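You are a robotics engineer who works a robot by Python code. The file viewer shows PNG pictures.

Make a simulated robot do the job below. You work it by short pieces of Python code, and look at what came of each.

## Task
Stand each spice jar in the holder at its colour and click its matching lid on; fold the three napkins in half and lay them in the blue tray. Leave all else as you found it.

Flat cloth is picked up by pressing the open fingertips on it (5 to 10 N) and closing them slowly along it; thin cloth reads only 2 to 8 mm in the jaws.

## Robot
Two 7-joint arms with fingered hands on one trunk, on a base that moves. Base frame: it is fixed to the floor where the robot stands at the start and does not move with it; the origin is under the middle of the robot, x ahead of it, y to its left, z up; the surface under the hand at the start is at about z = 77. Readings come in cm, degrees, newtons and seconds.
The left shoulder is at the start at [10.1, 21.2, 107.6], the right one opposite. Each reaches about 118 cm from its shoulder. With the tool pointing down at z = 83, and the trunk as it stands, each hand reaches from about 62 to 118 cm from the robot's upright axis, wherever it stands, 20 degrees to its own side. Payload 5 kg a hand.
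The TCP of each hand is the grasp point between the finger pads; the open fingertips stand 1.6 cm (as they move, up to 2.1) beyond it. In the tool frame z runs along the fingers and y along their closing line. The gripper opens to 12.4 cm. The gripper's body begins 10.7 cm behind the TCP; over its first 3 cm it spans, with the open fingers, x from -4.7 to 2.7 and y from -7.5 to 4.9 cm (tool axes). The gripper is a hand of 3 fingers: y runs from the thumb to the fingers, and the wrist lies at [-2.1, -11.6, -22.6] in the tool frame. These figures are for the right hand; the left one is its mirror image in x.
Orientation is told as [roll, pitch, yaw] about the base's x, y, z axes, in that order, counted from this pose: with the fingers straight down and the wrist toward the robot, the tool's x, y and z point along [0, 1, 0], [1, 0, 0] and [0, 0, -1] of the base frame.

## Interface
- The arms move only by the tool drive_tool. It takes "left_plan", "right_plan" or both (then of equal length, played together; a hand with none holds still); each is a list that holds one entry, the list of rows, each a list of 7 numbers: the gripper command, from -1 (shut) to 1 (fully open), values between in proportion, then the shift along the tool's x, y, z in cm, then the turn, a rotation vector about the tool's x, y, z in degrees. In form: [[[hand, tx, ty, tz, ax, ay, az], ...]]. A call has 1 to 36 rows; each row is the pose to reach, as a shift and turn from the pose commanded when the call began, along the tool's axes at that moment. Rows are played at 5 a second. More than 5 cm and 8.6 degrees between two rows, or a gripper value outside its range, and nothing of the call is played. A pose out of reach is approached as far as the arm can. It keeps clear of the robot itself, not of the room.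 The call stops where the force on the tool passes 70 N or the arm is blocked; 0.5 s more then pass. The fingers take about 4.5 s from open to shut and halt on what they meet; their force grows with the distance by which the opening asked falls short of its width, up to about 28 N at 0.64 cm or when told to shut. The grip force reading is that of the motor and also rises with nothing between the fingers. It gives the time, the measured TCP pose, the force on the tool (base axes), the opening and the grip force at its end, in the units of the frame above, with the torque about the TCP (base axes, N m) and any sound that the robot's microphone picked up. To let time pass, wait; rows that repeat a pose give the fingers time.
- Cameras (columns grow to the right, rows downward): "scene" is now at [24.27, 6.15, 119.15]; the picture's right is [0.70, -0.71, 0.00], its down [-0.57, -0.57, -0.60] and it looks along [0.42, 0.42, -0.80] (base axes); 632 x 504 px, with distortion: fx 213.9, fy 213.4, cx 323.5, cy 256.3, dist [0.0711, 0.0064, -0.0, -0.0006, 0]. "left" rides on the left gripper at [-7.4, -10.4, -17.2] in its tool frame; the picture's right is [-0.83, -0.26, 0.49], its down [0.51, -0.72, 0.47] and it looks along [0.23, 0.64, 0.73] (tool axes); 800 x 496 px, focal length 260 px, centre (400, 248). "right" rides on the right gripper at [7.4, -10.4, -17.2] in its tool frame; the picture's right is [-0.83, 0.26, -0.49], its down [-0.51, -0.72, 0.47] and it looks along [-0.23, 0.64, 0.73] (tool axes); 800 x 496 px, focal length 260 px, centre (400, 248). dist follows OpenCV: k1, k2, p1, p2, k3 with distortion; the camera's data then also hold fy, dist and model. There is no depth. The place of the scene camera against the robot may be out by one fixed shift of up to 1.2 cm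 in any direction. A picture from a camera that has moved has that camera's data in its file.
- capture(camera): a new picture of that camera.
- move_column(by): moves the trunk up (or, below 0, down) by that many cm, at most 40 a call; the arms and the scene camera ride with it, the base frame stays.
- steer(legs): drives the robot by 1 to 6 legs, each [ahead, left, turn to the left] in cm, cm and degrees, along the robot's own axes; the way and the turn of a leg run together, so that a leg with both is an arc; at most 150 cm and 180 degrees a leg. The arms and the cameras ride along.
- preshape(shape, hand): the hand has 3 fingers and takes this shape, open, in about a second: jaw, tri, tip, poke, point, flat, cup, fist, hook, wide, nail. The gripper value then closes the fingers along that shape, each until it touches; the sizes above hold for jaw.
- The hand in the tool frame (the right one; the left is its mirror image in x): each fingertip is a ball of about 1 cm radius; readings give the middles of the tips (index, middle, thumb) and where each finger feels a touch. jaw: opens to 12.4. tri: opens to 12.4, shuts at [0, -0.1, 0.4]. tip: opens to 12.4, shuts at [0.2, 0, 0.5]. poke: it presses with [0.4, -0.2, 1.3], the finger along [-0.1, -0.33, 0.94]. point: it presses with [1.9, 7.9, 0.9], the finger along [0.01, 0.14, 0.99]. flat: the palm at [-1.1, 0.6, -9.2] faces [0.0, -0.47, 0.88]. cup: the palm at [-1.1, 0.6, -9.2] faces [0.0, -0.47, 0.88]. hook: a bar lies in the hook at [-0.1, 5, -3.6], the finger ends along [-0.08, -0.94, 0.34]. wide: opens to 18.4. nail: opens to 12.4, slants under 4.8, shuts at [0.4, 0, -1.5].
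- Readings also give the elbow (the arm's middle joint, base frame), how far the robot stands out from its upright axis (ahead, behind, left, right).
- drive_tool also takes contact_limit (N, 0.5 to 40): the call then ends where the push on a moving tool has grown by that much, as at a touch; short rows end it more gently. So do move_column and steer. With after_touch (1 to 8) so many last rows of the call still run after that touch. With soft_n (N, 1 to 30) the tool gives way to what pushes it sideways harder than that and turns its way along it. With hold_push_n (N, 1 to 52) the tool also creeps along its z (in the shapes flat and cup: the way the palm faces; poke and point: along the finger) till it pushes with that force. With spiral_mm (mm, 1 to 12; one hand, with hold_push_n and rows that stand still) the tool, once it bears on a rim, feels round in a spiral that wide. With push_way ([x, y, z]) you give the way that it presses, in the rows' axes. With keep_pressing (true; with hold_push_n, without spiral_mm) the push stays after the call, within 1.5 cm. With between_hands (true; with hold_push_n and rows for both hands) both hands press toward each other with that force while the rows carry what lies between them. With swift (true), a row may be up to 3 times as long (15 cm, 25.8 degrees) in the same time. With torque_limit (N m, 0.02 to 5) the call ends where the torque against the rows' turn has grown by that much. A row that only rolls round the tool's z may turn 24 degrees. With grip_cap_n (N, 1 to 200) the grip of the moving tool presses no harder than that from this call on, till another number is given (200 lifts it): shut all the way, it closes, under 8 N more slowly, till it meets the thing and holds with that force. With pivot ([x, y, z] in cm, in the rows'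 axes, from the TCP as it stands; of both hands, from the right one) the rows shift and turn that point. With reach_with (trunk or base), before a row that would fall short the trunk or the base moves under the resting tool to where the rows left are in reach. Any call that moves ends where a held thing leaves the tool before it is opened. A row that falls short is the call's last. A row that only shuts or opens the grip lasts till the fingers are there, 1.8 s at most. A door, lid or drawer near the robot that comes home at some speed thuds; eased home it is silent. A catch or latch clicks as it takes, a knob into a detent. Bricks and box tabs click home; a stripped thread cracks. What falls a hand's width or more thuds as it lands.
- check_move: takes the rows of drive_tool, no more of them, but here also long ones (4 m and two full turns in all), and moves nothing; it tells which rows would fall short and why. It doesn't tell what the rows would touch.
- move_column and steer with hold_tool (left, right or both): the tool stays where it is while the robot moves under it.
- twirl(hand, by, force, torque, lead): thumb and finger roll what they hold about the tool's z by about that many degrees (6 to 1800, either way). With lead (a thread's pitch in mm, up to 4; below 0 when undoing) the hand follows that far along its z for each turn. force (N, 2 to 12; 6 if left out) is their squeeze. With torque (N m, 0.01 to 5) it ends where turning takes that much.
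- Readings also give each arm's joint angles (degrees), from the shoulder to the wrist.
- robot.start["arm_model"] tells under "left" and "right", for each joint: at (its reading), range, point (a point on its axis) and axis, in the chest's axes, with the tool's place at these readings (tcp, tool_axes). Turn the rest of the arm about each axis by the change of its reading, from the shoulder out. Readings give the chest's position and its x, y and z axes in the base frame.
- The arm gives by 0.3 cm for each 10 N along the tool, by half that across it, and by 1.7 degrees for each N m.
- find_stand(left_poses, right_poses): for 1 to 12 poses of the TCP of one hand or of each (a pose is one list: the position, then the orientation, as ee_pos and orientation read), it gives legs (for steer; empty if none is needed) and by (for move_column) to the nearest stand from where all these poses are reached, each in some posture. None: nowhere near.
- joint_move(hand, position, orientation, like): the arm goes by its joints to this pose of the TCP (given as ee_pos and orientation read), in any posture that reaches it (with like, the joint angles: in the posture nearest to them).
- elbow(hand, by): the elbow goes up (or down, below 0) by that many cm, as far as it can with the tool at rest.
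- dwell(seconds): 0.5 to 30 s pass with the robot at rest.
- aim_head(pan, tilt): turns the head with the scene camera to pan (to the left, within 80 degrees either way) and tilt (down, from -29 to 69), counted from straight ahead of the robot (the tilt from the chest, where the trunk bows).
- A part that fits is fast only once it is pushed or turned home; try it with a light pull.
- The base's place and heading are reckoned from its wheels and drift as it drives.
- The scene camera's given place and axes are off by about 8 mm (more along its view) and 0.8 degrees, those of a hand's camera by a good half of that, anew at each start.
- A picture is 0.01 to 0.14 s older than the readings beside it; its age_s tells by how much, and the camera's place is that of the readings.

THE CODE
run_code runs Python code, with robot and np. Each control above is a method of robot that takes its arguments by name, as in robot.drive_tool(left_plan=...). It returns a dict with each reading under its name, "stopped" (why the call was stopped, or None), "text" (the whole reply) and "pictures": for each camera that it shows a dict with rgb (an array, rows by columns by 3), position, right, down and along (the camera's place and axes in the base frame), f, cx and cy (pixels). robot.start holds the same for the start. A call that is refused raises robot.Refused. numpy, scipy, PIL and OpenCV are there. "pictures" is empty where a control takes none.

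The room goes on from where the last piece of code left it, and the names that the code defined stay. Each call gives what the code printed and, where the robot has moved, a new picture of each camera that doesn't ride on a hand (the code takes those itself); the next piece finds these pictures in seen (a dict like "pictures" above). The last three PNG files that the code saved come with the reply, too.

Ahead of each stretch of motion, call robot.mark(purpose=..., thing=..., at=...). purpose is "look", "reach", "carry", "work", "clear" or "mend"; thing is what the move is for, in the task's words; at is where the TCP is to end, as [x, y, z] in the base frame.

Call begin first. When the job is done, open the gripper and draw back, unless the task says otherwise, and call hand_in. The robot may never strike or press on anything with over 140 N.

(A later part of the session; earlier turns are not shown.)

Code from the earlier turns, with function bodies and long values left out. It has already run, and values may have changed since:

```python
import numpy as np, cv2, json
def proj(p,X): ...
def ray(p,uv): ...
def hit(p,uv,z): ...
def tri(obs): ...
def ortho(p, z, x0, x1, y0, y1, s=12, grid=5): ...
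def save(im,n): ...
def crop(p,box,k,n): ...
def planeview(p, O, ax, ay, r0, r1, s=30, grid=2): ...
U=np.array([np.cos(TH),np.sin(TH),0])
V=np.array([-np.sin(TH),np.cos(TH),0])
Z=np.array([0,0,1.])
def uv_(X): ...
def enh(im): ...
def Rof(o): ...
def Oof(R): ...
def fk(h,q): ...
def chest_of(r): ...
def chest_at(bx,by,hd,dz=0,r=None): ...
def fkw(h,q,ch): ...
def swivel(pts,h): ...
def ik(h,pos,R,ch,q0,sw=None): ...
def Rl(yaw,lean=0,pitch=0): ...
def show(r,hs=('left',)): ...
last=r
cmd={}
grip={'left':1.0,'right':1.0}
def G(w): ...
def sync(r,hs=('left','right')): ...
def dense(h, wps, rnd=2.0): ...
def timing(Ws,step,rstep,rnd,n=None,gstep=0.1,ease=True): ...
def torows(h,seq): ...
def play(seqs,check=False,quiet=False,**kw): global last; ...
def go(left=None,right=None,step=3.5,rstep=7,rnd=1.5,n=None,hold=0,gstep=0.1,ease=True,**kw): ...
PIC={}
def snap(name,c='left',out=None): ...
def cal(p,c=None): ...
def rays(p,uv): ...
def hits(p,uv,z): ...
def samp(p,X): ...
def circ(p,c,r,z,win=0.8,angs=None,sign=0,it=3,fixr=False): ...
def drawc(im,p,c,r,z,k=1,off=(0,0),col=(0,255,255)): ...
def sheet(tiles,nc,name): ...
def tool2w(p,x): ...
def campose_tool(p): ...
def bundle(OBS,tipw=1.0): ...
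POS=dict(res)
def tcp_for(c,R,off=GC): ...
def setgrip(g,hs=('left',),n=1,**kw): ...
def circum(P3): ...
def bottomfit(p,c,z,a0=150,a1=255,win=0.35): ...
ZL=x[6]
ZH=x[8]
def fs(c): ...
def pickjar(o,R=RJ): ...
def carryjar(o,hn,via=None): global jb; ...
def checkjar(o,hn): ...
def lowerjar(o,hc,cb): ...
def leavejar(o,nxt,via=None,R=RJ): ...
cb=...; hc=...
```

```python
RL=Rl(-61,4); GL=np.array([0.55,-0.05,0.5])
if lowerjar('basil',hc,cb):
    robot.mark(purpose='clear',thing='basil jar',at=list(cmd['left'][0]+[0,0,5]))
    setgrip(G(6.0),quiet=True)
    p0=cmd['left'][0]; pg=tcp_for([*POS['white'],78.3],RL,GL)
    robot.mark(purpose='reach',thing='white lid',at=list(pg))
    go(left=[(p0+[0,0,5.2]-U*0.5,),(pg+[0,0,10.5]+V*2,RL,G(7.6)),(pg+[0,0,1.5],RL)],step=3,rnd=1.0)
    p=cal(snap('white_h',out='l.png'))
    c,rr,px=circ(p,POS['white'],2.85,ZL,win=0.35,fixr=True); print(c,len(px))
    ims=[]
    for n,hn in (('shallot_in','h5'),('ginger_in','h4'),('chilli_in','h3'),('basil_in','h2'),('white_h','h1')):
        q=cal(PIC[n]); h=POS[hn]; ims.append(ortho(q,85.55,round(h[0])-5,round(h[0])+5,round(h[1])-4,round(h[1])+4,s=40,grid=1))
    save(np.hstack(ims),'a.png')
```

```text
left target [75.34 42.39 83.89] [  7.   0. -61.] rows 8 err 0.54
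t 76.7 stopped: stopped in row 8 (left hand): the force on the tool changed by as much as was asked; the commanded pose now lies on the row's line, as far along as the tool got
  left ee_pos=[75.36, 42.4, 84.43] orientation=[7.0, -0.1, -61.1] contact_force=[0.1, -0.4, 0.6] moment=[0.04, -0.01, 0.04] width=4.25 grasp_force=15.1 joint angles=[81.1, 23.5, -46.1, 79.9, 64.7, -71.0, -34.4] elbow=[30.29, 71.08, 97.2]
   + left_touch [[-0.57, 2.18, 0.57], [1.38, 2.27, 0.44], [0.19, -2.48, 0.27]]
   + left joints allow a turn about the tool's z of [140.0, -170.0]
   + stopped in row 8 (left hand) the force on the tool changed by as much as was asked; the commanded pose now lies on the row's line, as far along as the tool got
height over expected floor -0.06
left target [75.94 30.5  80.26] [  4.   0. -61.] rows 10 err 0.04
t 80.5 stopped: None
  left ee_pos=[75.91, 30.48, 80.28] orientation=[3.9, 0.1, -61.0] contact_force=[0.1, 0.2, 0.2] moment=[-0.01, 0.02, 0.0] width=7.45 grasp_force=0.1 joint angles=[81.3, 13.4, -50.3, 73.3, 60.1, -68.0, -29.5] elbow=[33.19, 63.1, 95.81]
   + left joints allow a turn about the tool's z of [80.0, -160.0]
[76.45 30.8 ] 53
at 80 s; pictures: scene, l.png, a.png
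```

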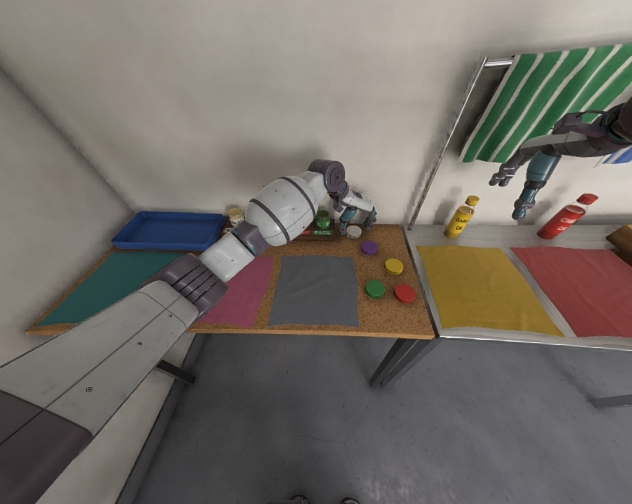

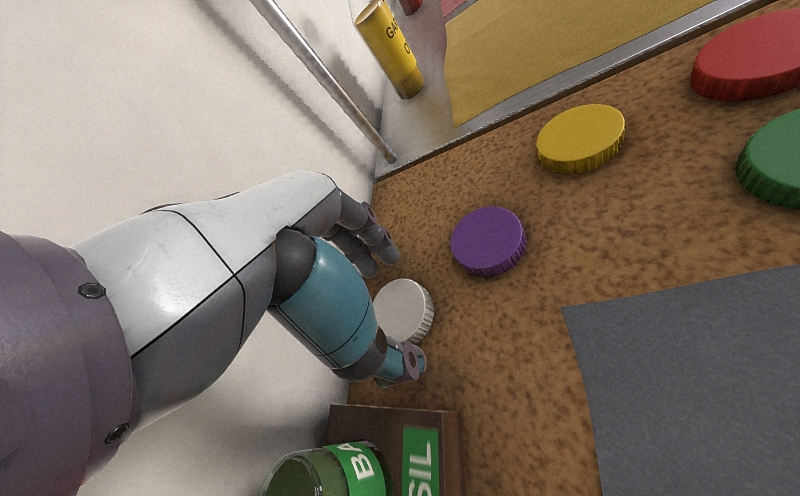

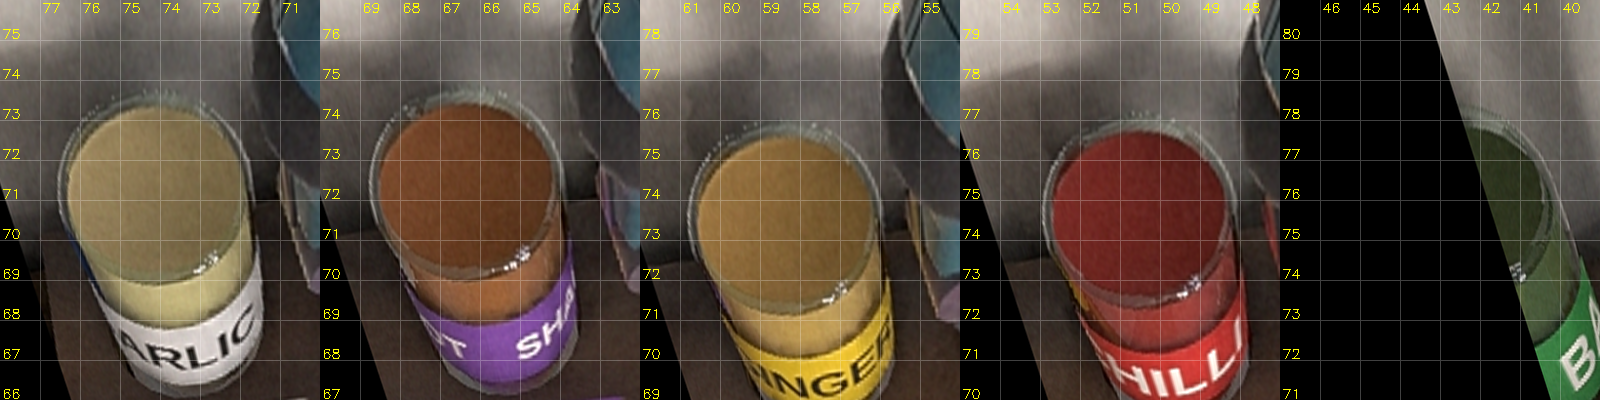

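```python
RIM={'white':np.array([71.3,74.15]),'purple':np.array([72.42,66.33]),'yellow':np.array([73.56,58.37]),'red':np.array([74.68,50.54]),'green':np.array([75.9,42.62])}
p0=cmd['left'][0]
r=go(left=[(p0+[0.04,0,-2.1],)],step=0.27,ease=False,contact_limit=2)
print(r['left_fingertips'], tool2w(snap('tmp'),r['left_fingertips']))
```

```text
left target [75.98 30.5  78.16] [  4.   0. -61.] rows 8 err 0.90
t 82.3 stopped: stopped in row 7 (left hand): the force on the tool changed by as much as was asked; the commanded pose now lies on the row's line, as far along as the tool got
  left ee_pos=[75.93, 30.5, 79.06] orientation=[3.9, 0.0, -61.0] contact_force=[0.0, -0.4, 0.5] moment=[0.05, 0.03, 0.01] width=7.45 grasp_force=0.0 joint angles=[80.6, 13.3, -50.3, 72.5, 59.9, -67.1, -30.3] elbow=[32.89, 63.0, 95.3]
   + left_touch [[-1.45, 5.2, 1.65], None, None]
   + left joints allow a turn about the tool's z of [70.0, -160.0]
   + stopped in row 7 (left hand) the force on the tool changed by as much as was asked; the commanded pose now lies on the row's line, as far along as the tool got
[[-0.88, 4.73, 0.56], [1.63, 4.72, 0.45], [-0.04, -4.86, 0.33]] [[77.49 25.96 78.44]
 [79.67 27.18 78.72]
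 [73.56 34.74 78.73]]
at 82 s; pictures: scene
```

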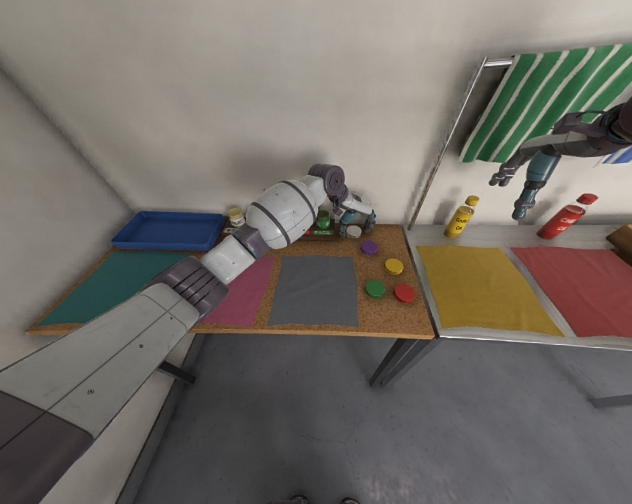

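```python
ZT=77.3
rows=[]
for u in (86.3,87.3,88.3):
    rows.append(np.hstack([planeview(cal(PIC[n]),U*u+Z*77.3,-V,-Z,(-18,4),(-12,1),s=20,grid=2) for n in ('L0','L1','L2','L7')]))
save(np.vstack(rows),'a.png')
for n in ('L0','L1','L2','L7'): print(uv_(cal(PIC[n])['position']))
crop(PIC['tmp'],(330,200,470,400),6,'b.png')
```

```text
[ 54.88  48.16 111.57]
[ 57.19  45.31 112.83]
[ 63.97  21.1  110.28]
[ 33.37  23.37 104.53]
at 82 s; pictures: a.png, b.png
```

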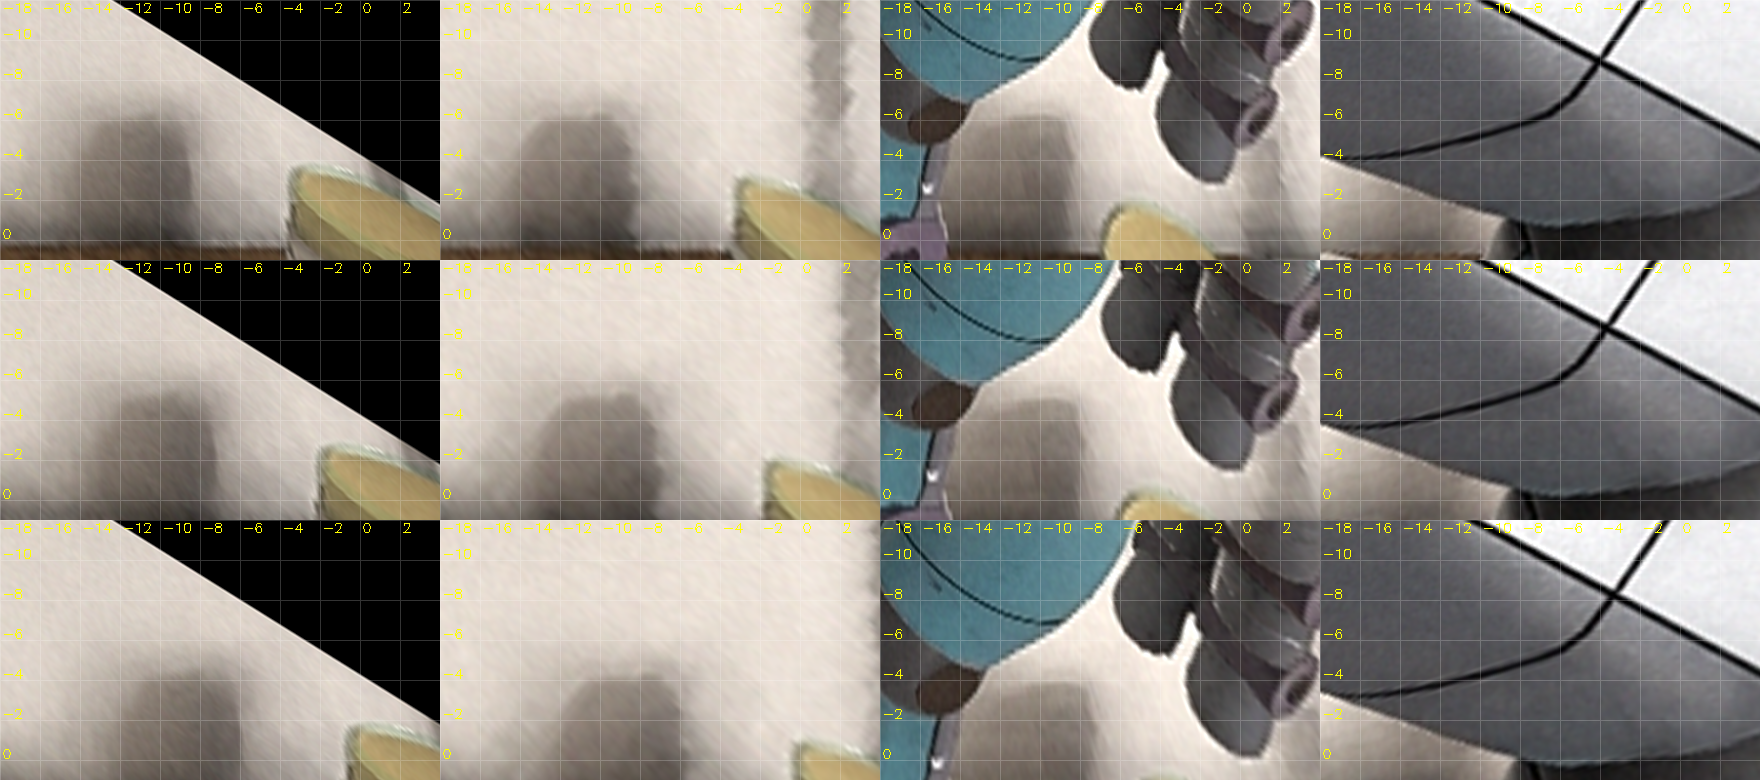

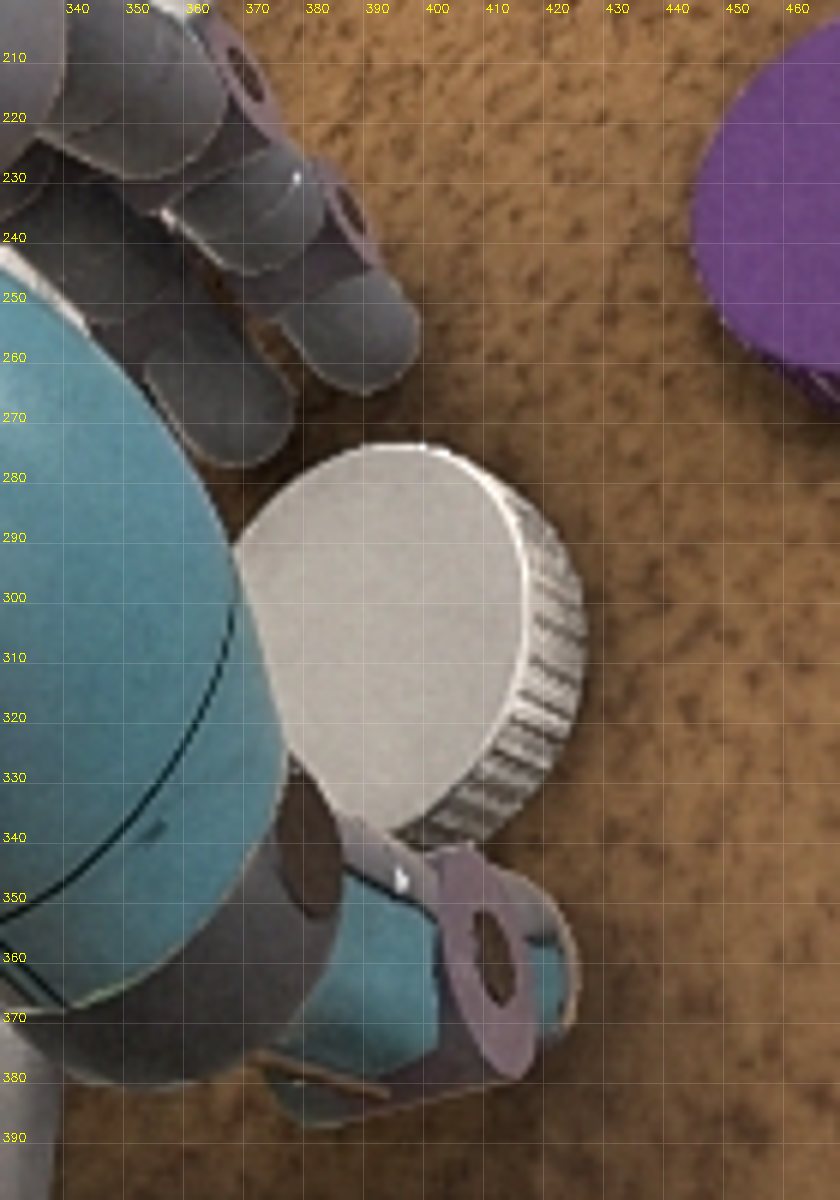

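```python
RL=Rl(-61,2,-1.5)
pg=tcp_for([76.45,30.8,78.4],RL,GL); pg[2]=78.9
go(left=[(pg,RL,G(6.4))],n=2,quiet=True,grip_cap_n=18)
r=setgrip(G(4.2),n=2)
p=snap('white_g'); print(tool2w(p,[t for t in r['left_touch'] if t]),circum(r['left_fingertips']),r['left_fingertips'])
crop(p,(330,220,470,400),6,'b.png')
```

```text
left target [75.97 30.49 78.9 ] [  2.   -1.5 -61. ] rows 2 err 0.18
t 84.2 stopped: None
  left ee_pos=[75.93, 30.53, 79.07] orientation=[2.1, -1.4, -61.0] contact_force=[-0.7, 1.2, 3.7] moment=[0.17, 0.08, 0.01] width=4.93 grasp_force=18.1 joint angles=[80.3, 13.2, -49.3, 71.6, 62.0, -66.9, -31.5] elbow=[32.8, 62.89, 95.19]
   + left_mean force [-0.59, 0.75, 3.53]
   + left_touch [[-0.59, 2.67, 0.36], [1.43, 3.03, 0.37], [-0.06, -2.78, 0.44]]
   + right_mean force [-0.21, -0.03, -0.55]
   + left joints allow a turn about the tool's z of [70.0, -160.0]
[[76.72 27.91 78.75]
 [78.66 28.57 78.83]
 [74.55 32.93 78.56]] (array([0.93, 0.19]), np.float64(3.572373968793062)) [[-0.86, 3.28, 0.48], [1.59, 3.7, 0.46], [0.0, -3.26, 0.29]]
at 84 s; pictures: scene, b.png
```

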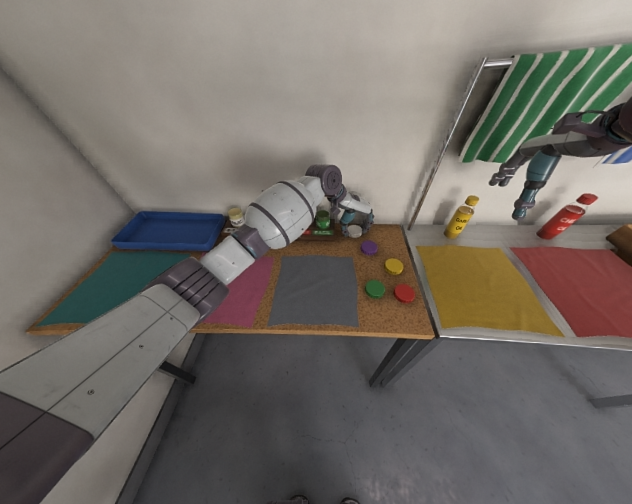

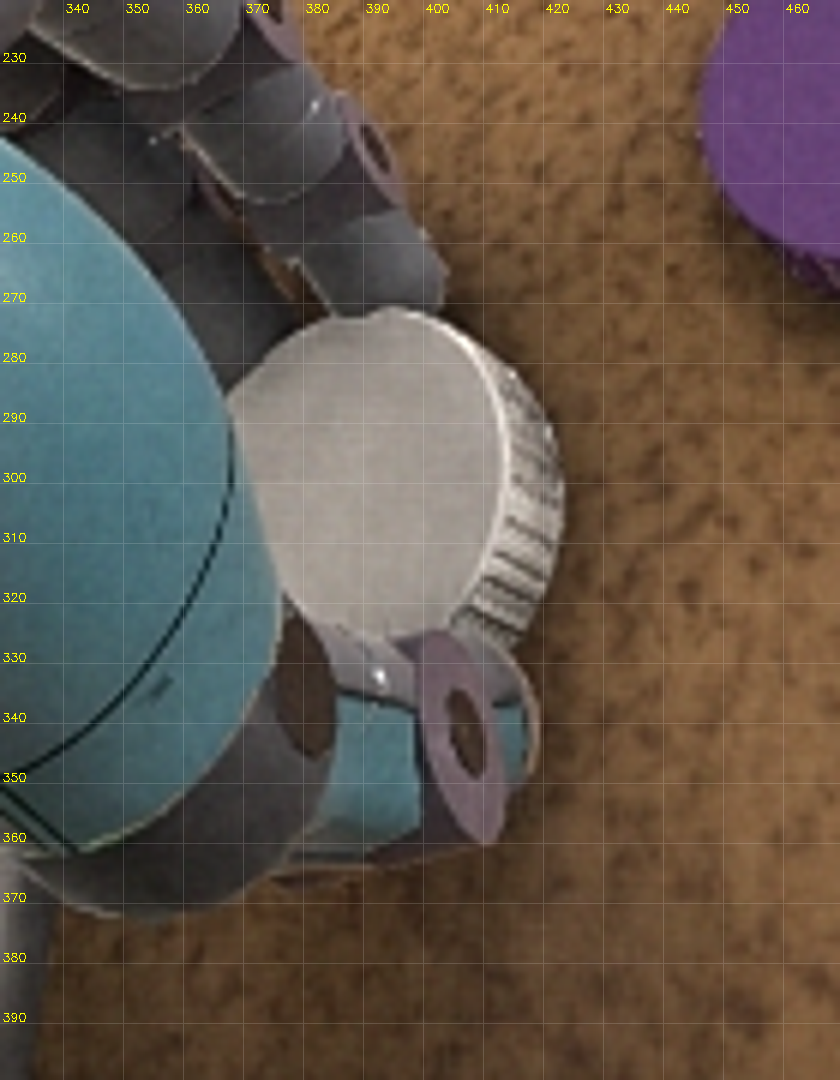

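```python
def fitlid(p,guess,angs=np.arange(120,320,4)):
    # returns centre of the lid's top; height free, radius known
    q=cal(p); c,rr,px=circ(q,guess[:2],2.85,guess[2],win=0.3,angs=angs,fixr=True); return np.array([*c,guess[2]]),px
c,px=fitlid(p,np.array([76.5,30.7,ZL])); print(c,len(px))
lt=p['R'].T@(c-p['tcp']); print('lid top in tool',lt)
robot.mark(purpose='carry',thing='white lid to the garlic jar',at=[70.8,73.9,86.3])
p0=cmd['left'][0]
r=go(left=[(p0+[0,0,3],)],step=1.2)
p=snap('white_l'); print(circum(r['left_fingertips']),r['left_fingertips'])
c,px=fitlid(p,tool2w(p,lt)); print(p['R'].T@(c-p['tcp']),len(px))
im=crop(p,(330,220,470,400),6,None); drawc(im,cal(p),c,2.85,c[2],6,(330,220)); drawc(im,cal(p),c,2.85,c[2]-1.4,6,(330,220),(255,0,255)); save(im,'b.png')
```

```text
[76.85 30.55 78.72] 36
lid top in tool [0.8  0.42 0.39]
left target [75.97 30.49 81.9 ] [  2.   -1.5 -61. ] rows 4 err 0.01
t 85.5 stopped: None
  left ee_pos=[75.98, 30.49, 81.89] orientation=[2.1, -1.6, -61.0] contact_force=[-0.2, 0.0, -0.2] moment=[0.0, -0.02, 0.02] width=4.9 grasp_force=18.6 joint angles=[81.5, 13.5, -48.6, 73.4, 62.2, -68.9, -29.9] elbow=[33.3, 63.3, 95.99]
   + left_touch [[-0.53, 2.71, 0.28], [1.45, 3.01, 0.39], [0.13, -2.47, 0.25]]
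   + left joints allow a turn about the tool's z of [80.0, -150.0]
(array([0.92, 0.19]), np.float64(3.5669714134034303)) [[-0.86, 3.28, 0.48], [1.59, 3.69, 0.46], [0.0, -3.26, 0.29]]
[0.9  0.44 0.39] 31
at 85 s; pictures: scene, b.png
```

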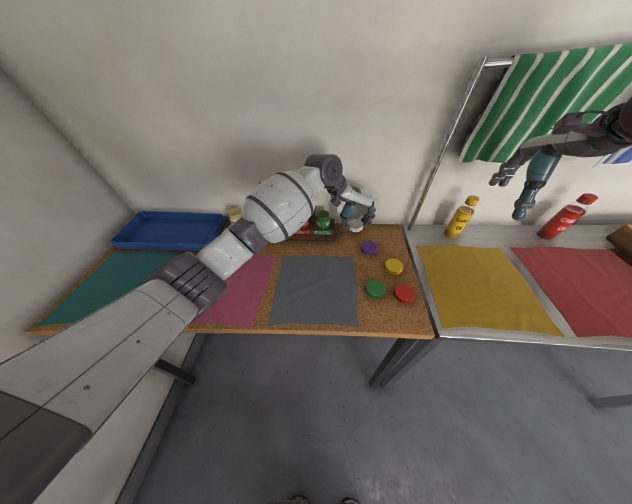

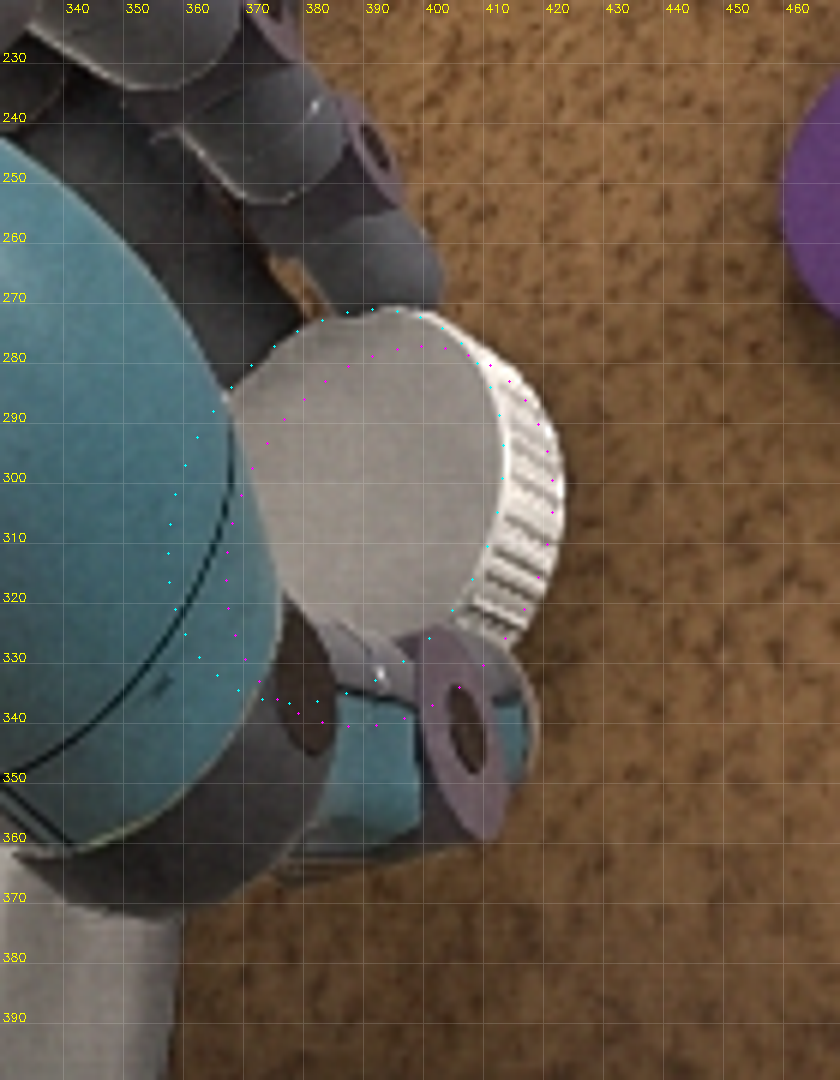

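```python
RP=Rl(-68,2,-1.5); ZR=85.55
def carrylid(o,lt,lift=True):
    tgt=np.array([*RIM[o],ZR+0.7+1.4])-RP@lt
    robot.mark(purpose='carry',thing=o+' lid to its jar',at=list(tgt-[0,0,1.8]))
    p0=cmd['left'][0]; ztop=90.0
    d=tgt-p0; d[2]=0; d/=np.linalg.norm(d)
    a=np.array([*(p0+d*1.5)[:2],ztop-2.0 if o=='white' else 85])
    if o=='white': w=[(a-d*1.5-U*0.7,),(np.array([*(p0+d*6-U*2.5)[:2],ztop]),)]
    else: w=[(p0+[0,0,3.5],),(np.array([*(p0+d*12)[:2],ztop-1]),)]
    w+=[(np.array([*(tgt-U*2.2-V*3.5)[:2],ztop]),RP),(tgt+[0,0,0.8],RP),(tgt,RP)]
    go(left=w,step=3.3,rnd=1.0)
    return checklid(o,lt)
def checklid(o,lt,name='b.png'):
    p=snap(o+'_h'); q=cal(p); T=tool2w(p,lt); print('lid top at',T,'rim',RIM[o],'tips',last['left_fingertips'])
    im=crop(p,(330,220,480,400),6,None); drawc(im,q,T,2.85,T[2],6,(330,220)); drawc(im,q,T,2.85,T[2]-1.4,6,(330,220),(255,0,255))
    drawc(im,q,POS[{'white':'h5','purple':'h4','yellow':'h3','red':'h2','green':'h1'}[o]],2.57,ZH,6,(330,220),(0,255,0)); drawc(im,q,RIM[o],2.42,ZR,6,(330,220),(255,255,0)); save(im,name)
    return T
T=carrylid('white',lt)
save(PIC['white_h']['rgb'],'l.png')
```

```text
left target [70.39 74.25 88.  ] [  2.   -1.5 -68. ] rows 18 err 0.09
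t 89.4 stopped: None
  left ee_pos=[70.31, 74.29, 87.99] orientation=[2.1, -1.4, -68.0] contact_force=[-0.3, -0.2, 0.2] moment=[0.06, -0.04, 0.04] width=4.82 grasp_force=17.3 joint angles=[81.6, 40.2, -33.5, 66.2, 86.4, -86.1, -66.0] elbow=[23.52, 83.01, 102.2]
   + left_touch [[-0.56, 2.74, 0.42], [1.4, 3.07, 0.41], [0.16, -2.51, 0.31]]
   + left joints allow a turn about the tool's z of [110.0, -150.0]
lid top at [71.23 74.19 87.64] rim [71.3  74.15] tips [[-0.85, 3.32, 0.45], [1.59, 3.69, 0.46], [0.0, -3.26, 0.29]]
at 89 s; pictures: scene, b.png, l.png
```

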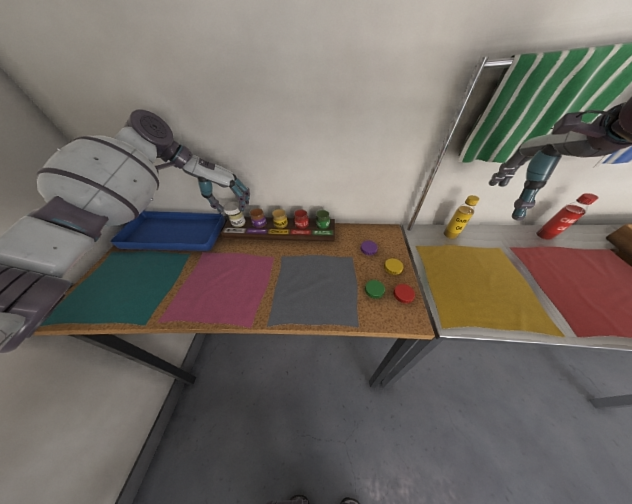

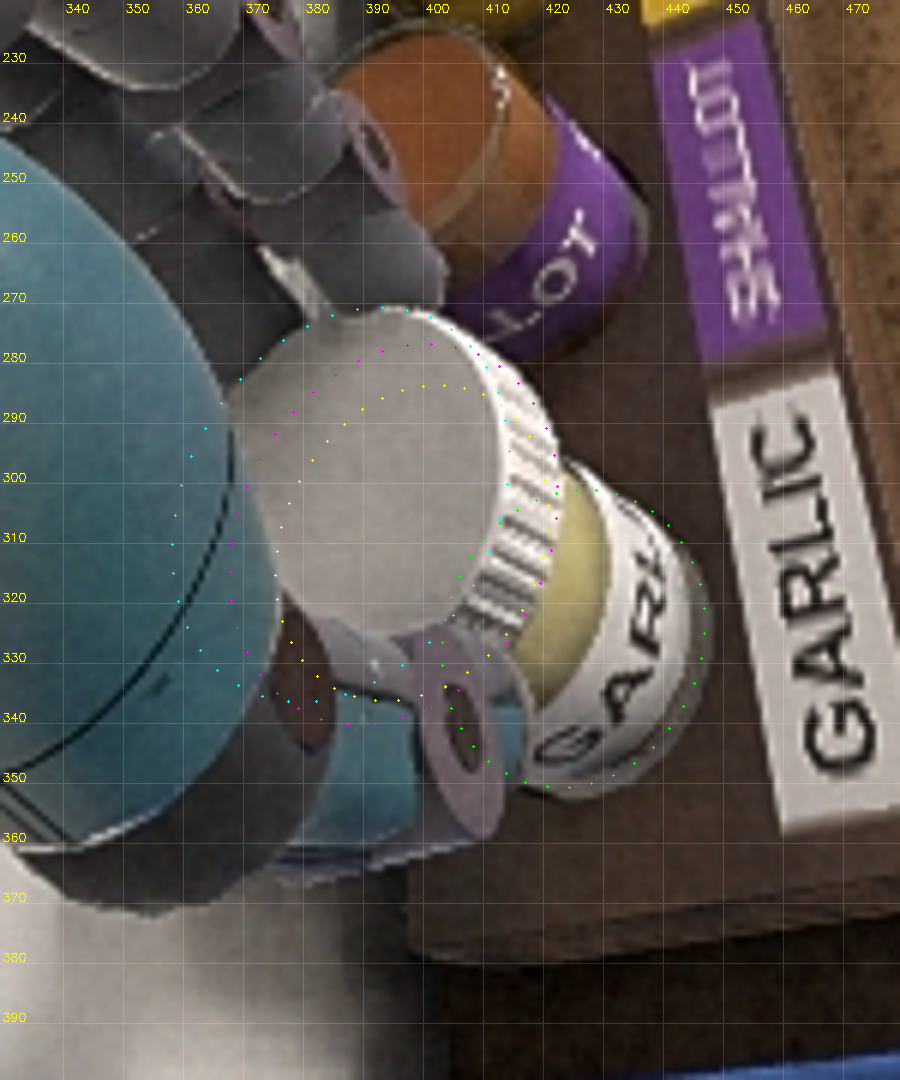

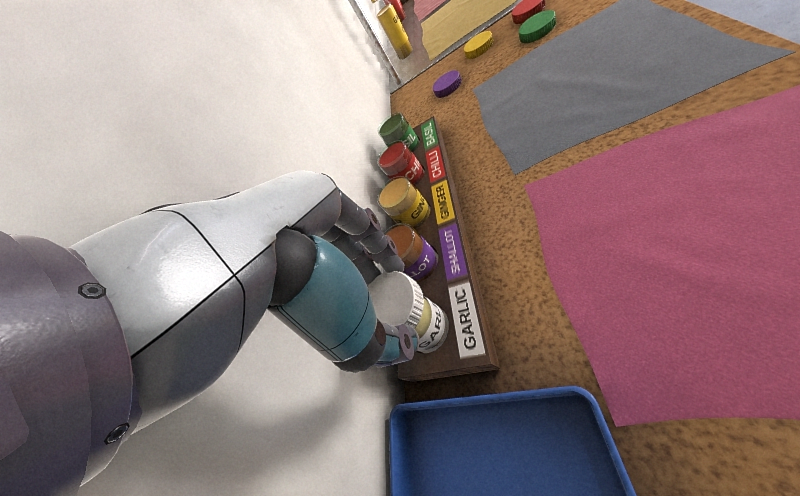

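```python
HN={'white':'h5','purple':'h4','yellow':'h3','red':'h2','green':'h1'}
REFP={'white':'shallot_in','purple':'ginger_in','yellow':'chilli_in','red':'basil_in','green':'basil_in'}
def labelpatch(p,hn,s=20):
    O=np.array([*POS[hn],ZH])
    return planeview(cal(p),O,-V,-U,(-4.2,4.2),(2.9,6.2),s=s,grid=0)
def reg(a,b,s=20):
    A=cv2.GaussianBlur(a.astype(np.float32).mean(2),(0,0),1.5);B=cv2.GaussianBlur(b.astype(np.float32).mean(2),(0,0),1.5)
    W=np.eye(2,3,dtype=np.float32); cc,W=cv2.findTransformECC(A,B,W,cv2.MOTION_TRANSLATION,(3,100,1e-5))
    return (-V*W[0,2]-U*W[1,2])[:2]/s,cc
def lidcorr(o,lt):
    p=PIC[o+'_h']; a=labelpatch(PIC[REFP[o]],HN[o]); b=labelpatch(p,HN[o]); d,cc=reg(a,b)
    T=tool2w(p,lt); c,px=fitlid(p,T,np.arange(130,290,4))
    print('label shift',d,round(cc,3),'lid seen - lid reckoned',c-T,len(px))
    save(np.vstack([a,b]),'a.png')
    return RIM[o]+d-(c[:2]+T[:2])/2
corr=lidcorr('white',lt); print(corr)
```

```text
label shift [-0.12  0.07] 0.98 lid seen - lid reckoned [ 0.1  -0.07  0.  ] 27
[-0.1   0.06]
at 89 s; pictures: a.png
```

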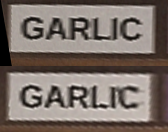

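```python
robot.mark(purpose='work',thing='white lid: click it on the garlic jar',at=list(cmd['left'][0]-[0,0,1.8]))
p0=cmd['left'][0]; d=np.array([*corr,0])
r=go(left=[(p0+d+[0,0,-0.4],),(p0+d+[0,0,-2.2],)],step=0.25,rnd=0,ease=False,contact_limit=5)
p=snap('white_t'); print(tool2w(p,lt), r['left_fingertips']); 
im=crop(p,(330,220,480,400),6,None); T=tool2w(p,lt); drawc(im,cal(p),T,2.85,T[2],6,(330,220)); save(im,'b.png')
```

```text
left target [70.29 74.3  85.8 ] [  2.   -1.5 -68. ] rows 9 err 1.17
t 91.4 stopped: stopped in row 7 (left hand): the force on the tool changed by as much as was asked; the commanded pose now lies on the row's line, as far along as the tool got
  left ee_pos=[70.26, 74.34, 86.97] orientation=[2.1, -1.5, -68.0] contact_force=[-0.4, -0.2, 0.1] moment=[0.05, -0.06, 0.06] width=4.82 grasp_force=18.1 joint angles=[81.0, 40.0, -33.4, 65.7, 86.2, -85.6, -66.8] elbow=[23.39, 82.8, 101.78]
   + left_touch [[-0.61, 2.84, 0.44], [1.42, 3.0, 0.45], [0.13, -2.43, 0.31]]
   + left joints allow a turn about the tool's z of [110.0, -150.0]
   + stopped in row 7 (left hand) the force on the tool changed by as much as was asked; the commanded pose now lies on the row's line, as far along as the tool got
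[71.18 74.24 86.62] [[-0.85, 3.32, 0.45], [1.68, 3.82, 0.49], [0.0, -3.26, 0.29]]
at 91 s; pictures: scene, b.png
```

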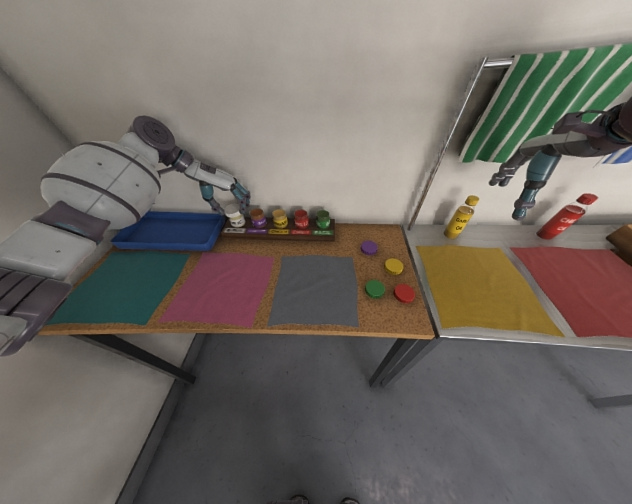

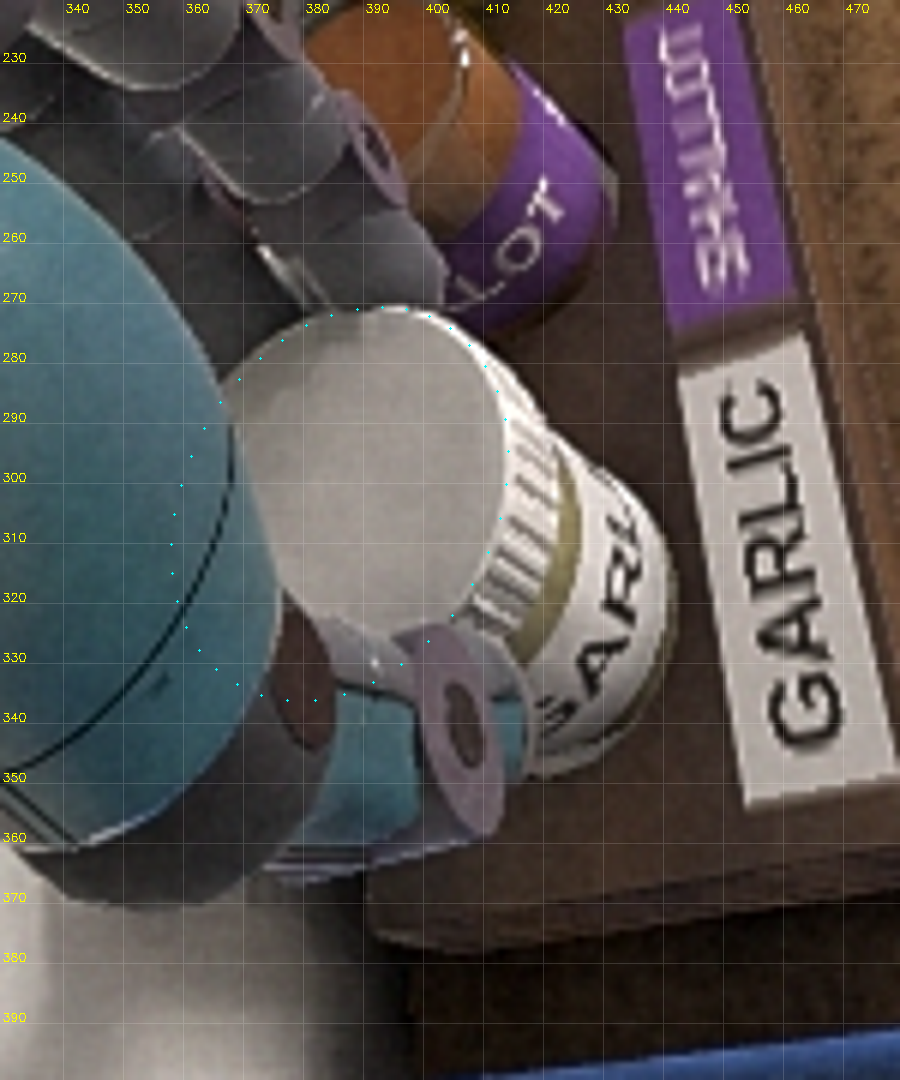

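```python
r=setgrip(G(4.0),n=10,hold_push_n=25,grip_cap_n=28); print(r['text'])
p=snap('white_p'); print(tool2w(p,lt), r['left_fingertips']); 
im=crop(p,(330,220,480,400),6,None); T=tool2w(p,lt); drawc(im,cal(p),T,2.85,T[2],6,(330,220)); save(im,'b.png')
```

```text
left target [70.26 74.34 86.97] [  2.1  -1.5 -68. ] rows 10 err 1.35
t 94.5 stopped: None
  left ee_pos=[70.35, 74.2, 85.63] orientation=[2.5, -1.8, -68.1] contact_force=[-2.6, 0.2, 23.9] moment=[0.0, -0.02, 0.01] width=4.82 grasp_force=28.1 joint angles=[80.2, 39.4, -33.1, 64.7, 85.9, -84.6, -68.2] elbow=[23.4, 82.4, 101.2]
   + left_mean force [-2.36, 0.57, 23.31]
   + left_touch [[-0.65, 2.69, 0.36], [1.49, 2.98, 0.37], [0.09, -2.48, 0.22]]
   + right_mean force [0.29, 0.2, -0.64]
   + left joints allow a turn about the tool's z of [100.0, -160.0]
   + heard snap
clock: 94.5
left_ee_pos: [70.35, 74.2, 85.63]
left_orientation: [2.5, -1.8, -68.1]
left_contact_force: [-2.6, 0.2, 23.9]
left_mean force: [-2.36, 0.57, 23.31]
left_moment: [0.0, -0.02, 0.01]
left_width: 4.82
left_grasp_force: 28.1
left_shape: jaw
left_fingertips: [[-0.83, 3.26, 0.38], [1.62, 3.67, 0.41], [0.13, -3.3, 0.34]]
left_touch: [[-0.65, 2.69, 0.36], [1.49, 2.98, 0.37], [0.09, -2.48, 0.22]]
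left_joint angles: [80.2, 39.4, -33.1, 64.7, 85.9, -84.6, -68.2]
left_elbow: [23.4, 82.4, 101.2]
right_ee_pos: [68.62, -4.39, 101.17]
right_orientation: [0.1, -0.2, 0.0]
right_contact_force: [0.4, 0.3, -0.6]
right_mean force: [0.29, 0.2, -0.64]
right_moment: [-0.02, 0.0, -0.02]
right_width: 12.38
right_grasp_force: 0.1
right_shape: jaw
right_fingertips: [[0.86, 7.08, 0.39], [-1.57, 7.22, 0.47], [0.0, -7.23, 0.16]]
right_joint angles: [111.4, 74.5, -80.5, 111.8, 62.0, -67.6, 49.7]
right_elbow: [23.48, -35.0, 121.09]
left joints allow a turn about the tool's z of: [100.0, -160.0]
trunk travel left (down, up): [-41.9, 14.4]
robot x, y, heading: [-8.94, 27.59, 7.8]
stands out: [89.0, 27.0, 61.0, 75.0]
chest position: [-3.51, 28.18, 123.39]
chest axes: [[0.8732, 0.1191, -0.4727], [-0.1347, 0.9909, 0.0009], [0.4685, 0.0629, 0.8812]]
head pan, tilt: [2.0, 50.0]
heard: snap
[71.27 74.1  85.29] [[-0.83, 3.26, 0.38], [1.62, 3.67, 0.41], [0.13, -3.3, 0.34]]
at 95 s; pictures: scene, b.png
```

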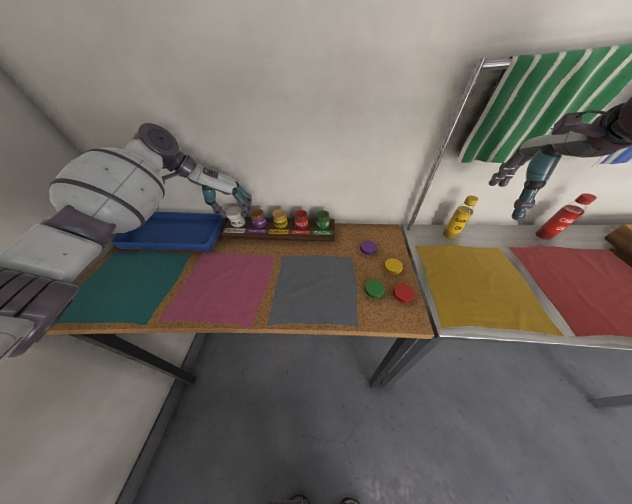

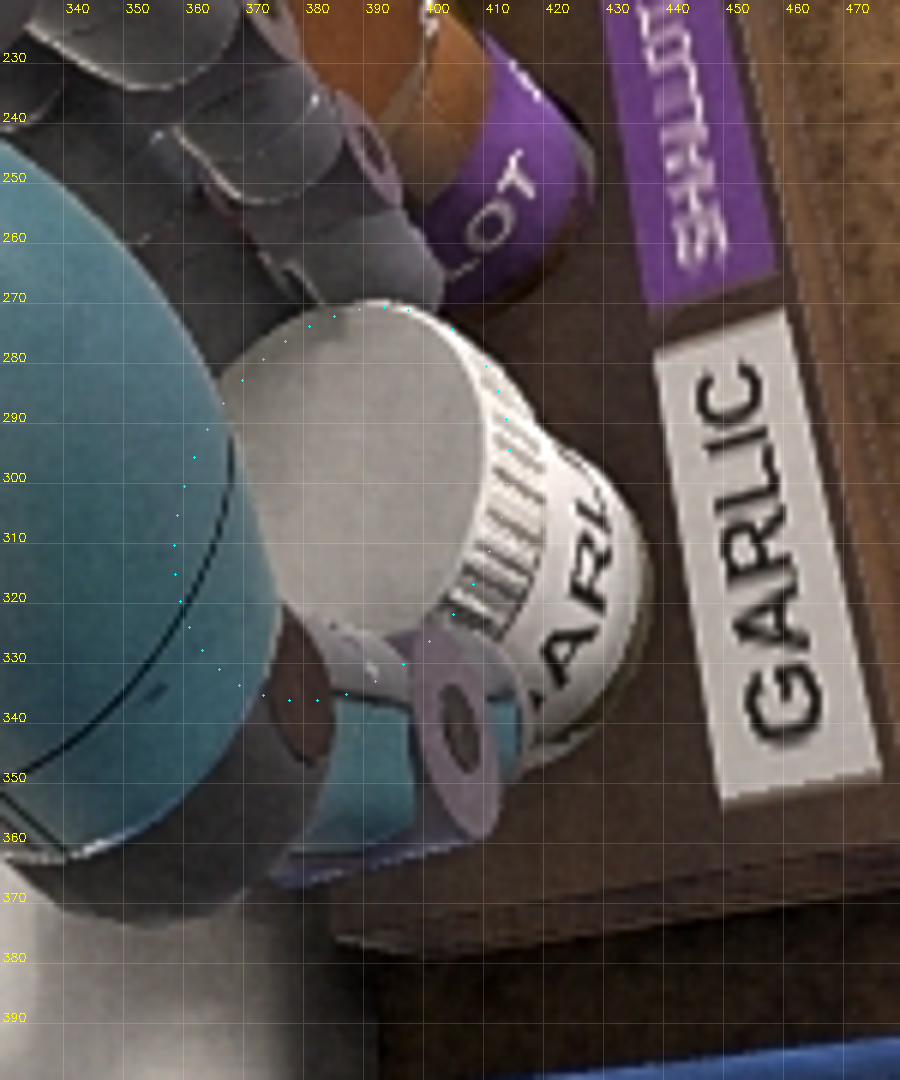

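```python
def rel(h,steps,g=None,**kw):
    # shifts in base axes from the robot's own commanded pose
    return play({h:[(cmd[h][0]+np.array(s,float),cmd[h][1],grip[h] if g is None else g) for s in steps]},**kw)
r=rel('left',[[0,0,.5],[0,0,1.0],[0,0,1.4],[0,0,1.4],[0,0,1.4]])
p=snap('white_u'); print(tool2w(p,lt))
crop(p,(330,220,480,400),6,'b.png')
```

```text
left target [70.35 74.2  87.03] [  2.5  -1.8 -68.1] rows 5 err 1.27
t 95.7 stopped: None
  left ee_pos=[70.39, 74.21, 85.76] orientation=[2.1, -1.5, -68.1] contact_force=[-0.2, 0.0, 3.1] moment=[0.01, -0.04, 0.04] width=4.72 grasp_force=27.7 joint angles=[80.4, 39.4, -33.2, 65.0, 85.8, -85.1, -67.6] elbow=[23.41, 82.41, 101.3]
   + left_mean force [-0.87, -0.42, 3.43]
   + left_touch [[-0.6, 2.74, 0.37], [1.53, 3.0, 0.41], [0.13, -2.57, 0.35]]
   + right_mean force [0.31, 0.15, -0.15]
   + left joints allow a turn about the tool's z of [100.0, -220.0]
[71.31 74.11 85.41]
at 96 s; pictures: scene, b.png
```

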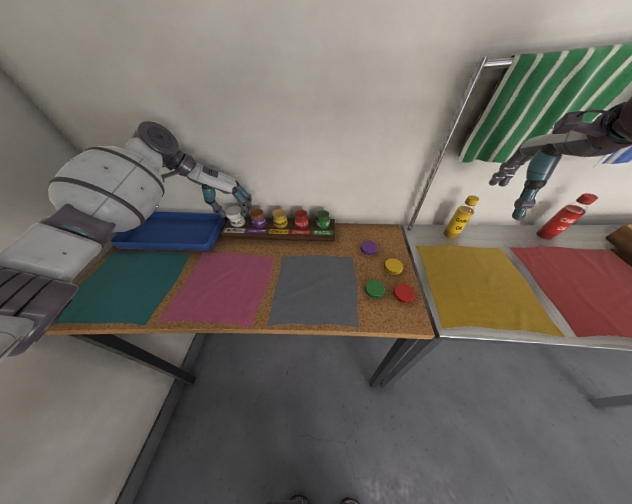

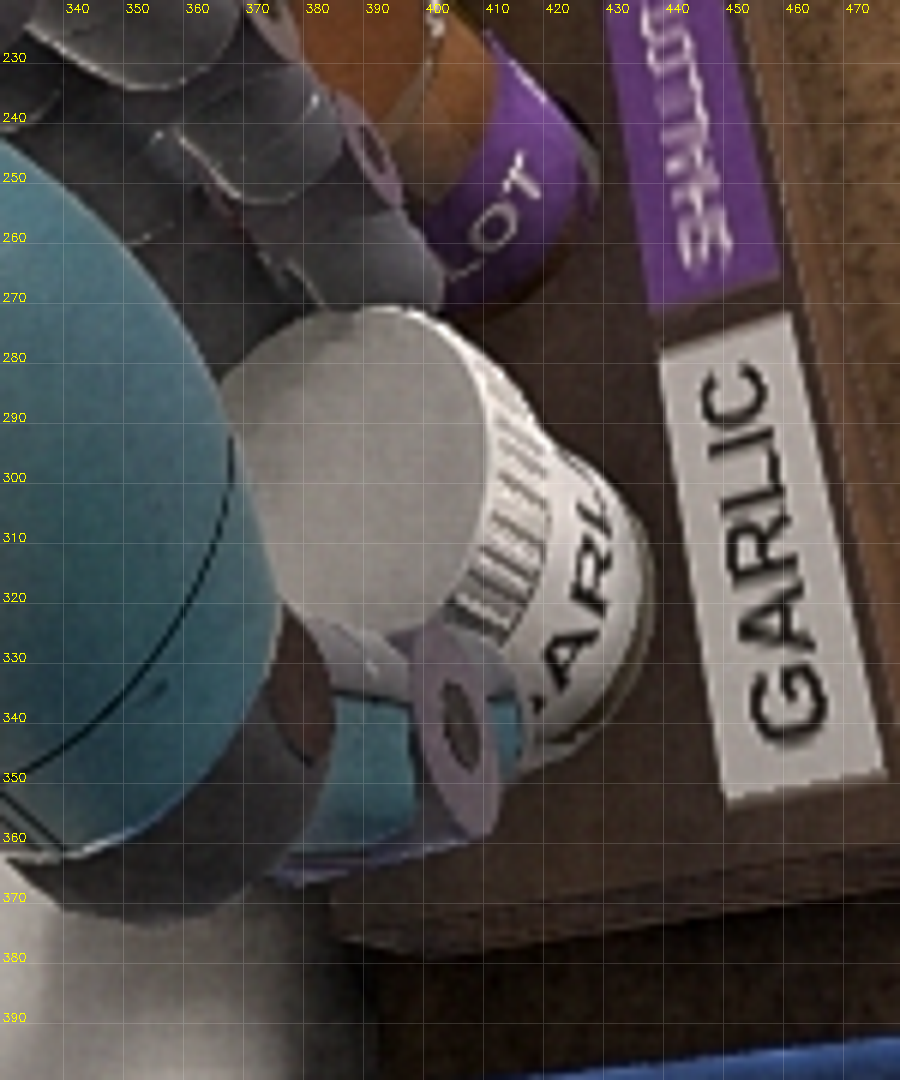

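```python
r=rel('left',[[0,0,.35],[0,0,.65],[0,0,.65],[0,0,.65]])
p=snap('white_u'); print(tool2w(p,lt))
crop(p,(330,220,480,400),6,'b.png')
```

```text
left target [70.39 74.21 86.41] [  2.1  -1.5 -68.1] rows 4 err 0.23
t 96.6 stopped: None
  left ee_pos=[70.39, 74.29, 86.19] orientation=[2.1, -1.4, -68.0] contact_force=[-0.3, -0.3, -1.0] moment=[0.04, -0.03, 0.03] width=4.72 grasp_force=27.8 joint angles=[80.6, 39.5, -33.1, 65.2, 85.7, -85.4, -67.3] elbow=[23.5, 82.48, 101.39]
   + left_mean force [-0.28, -0.19, -0.9]
   + left_touch [[-0.66, 2.72, 0.39], [1.45, 3.02, 0.48], [0.17, -2.47, 0.25]]
   + right_mean force [0.28, -0.01, -0.07]
   + left joints allow a turn about the tool's z of [110.0, -220.0]
[71.31 74.19 85.84]
at 97 s; pictures: scene, b.png
```

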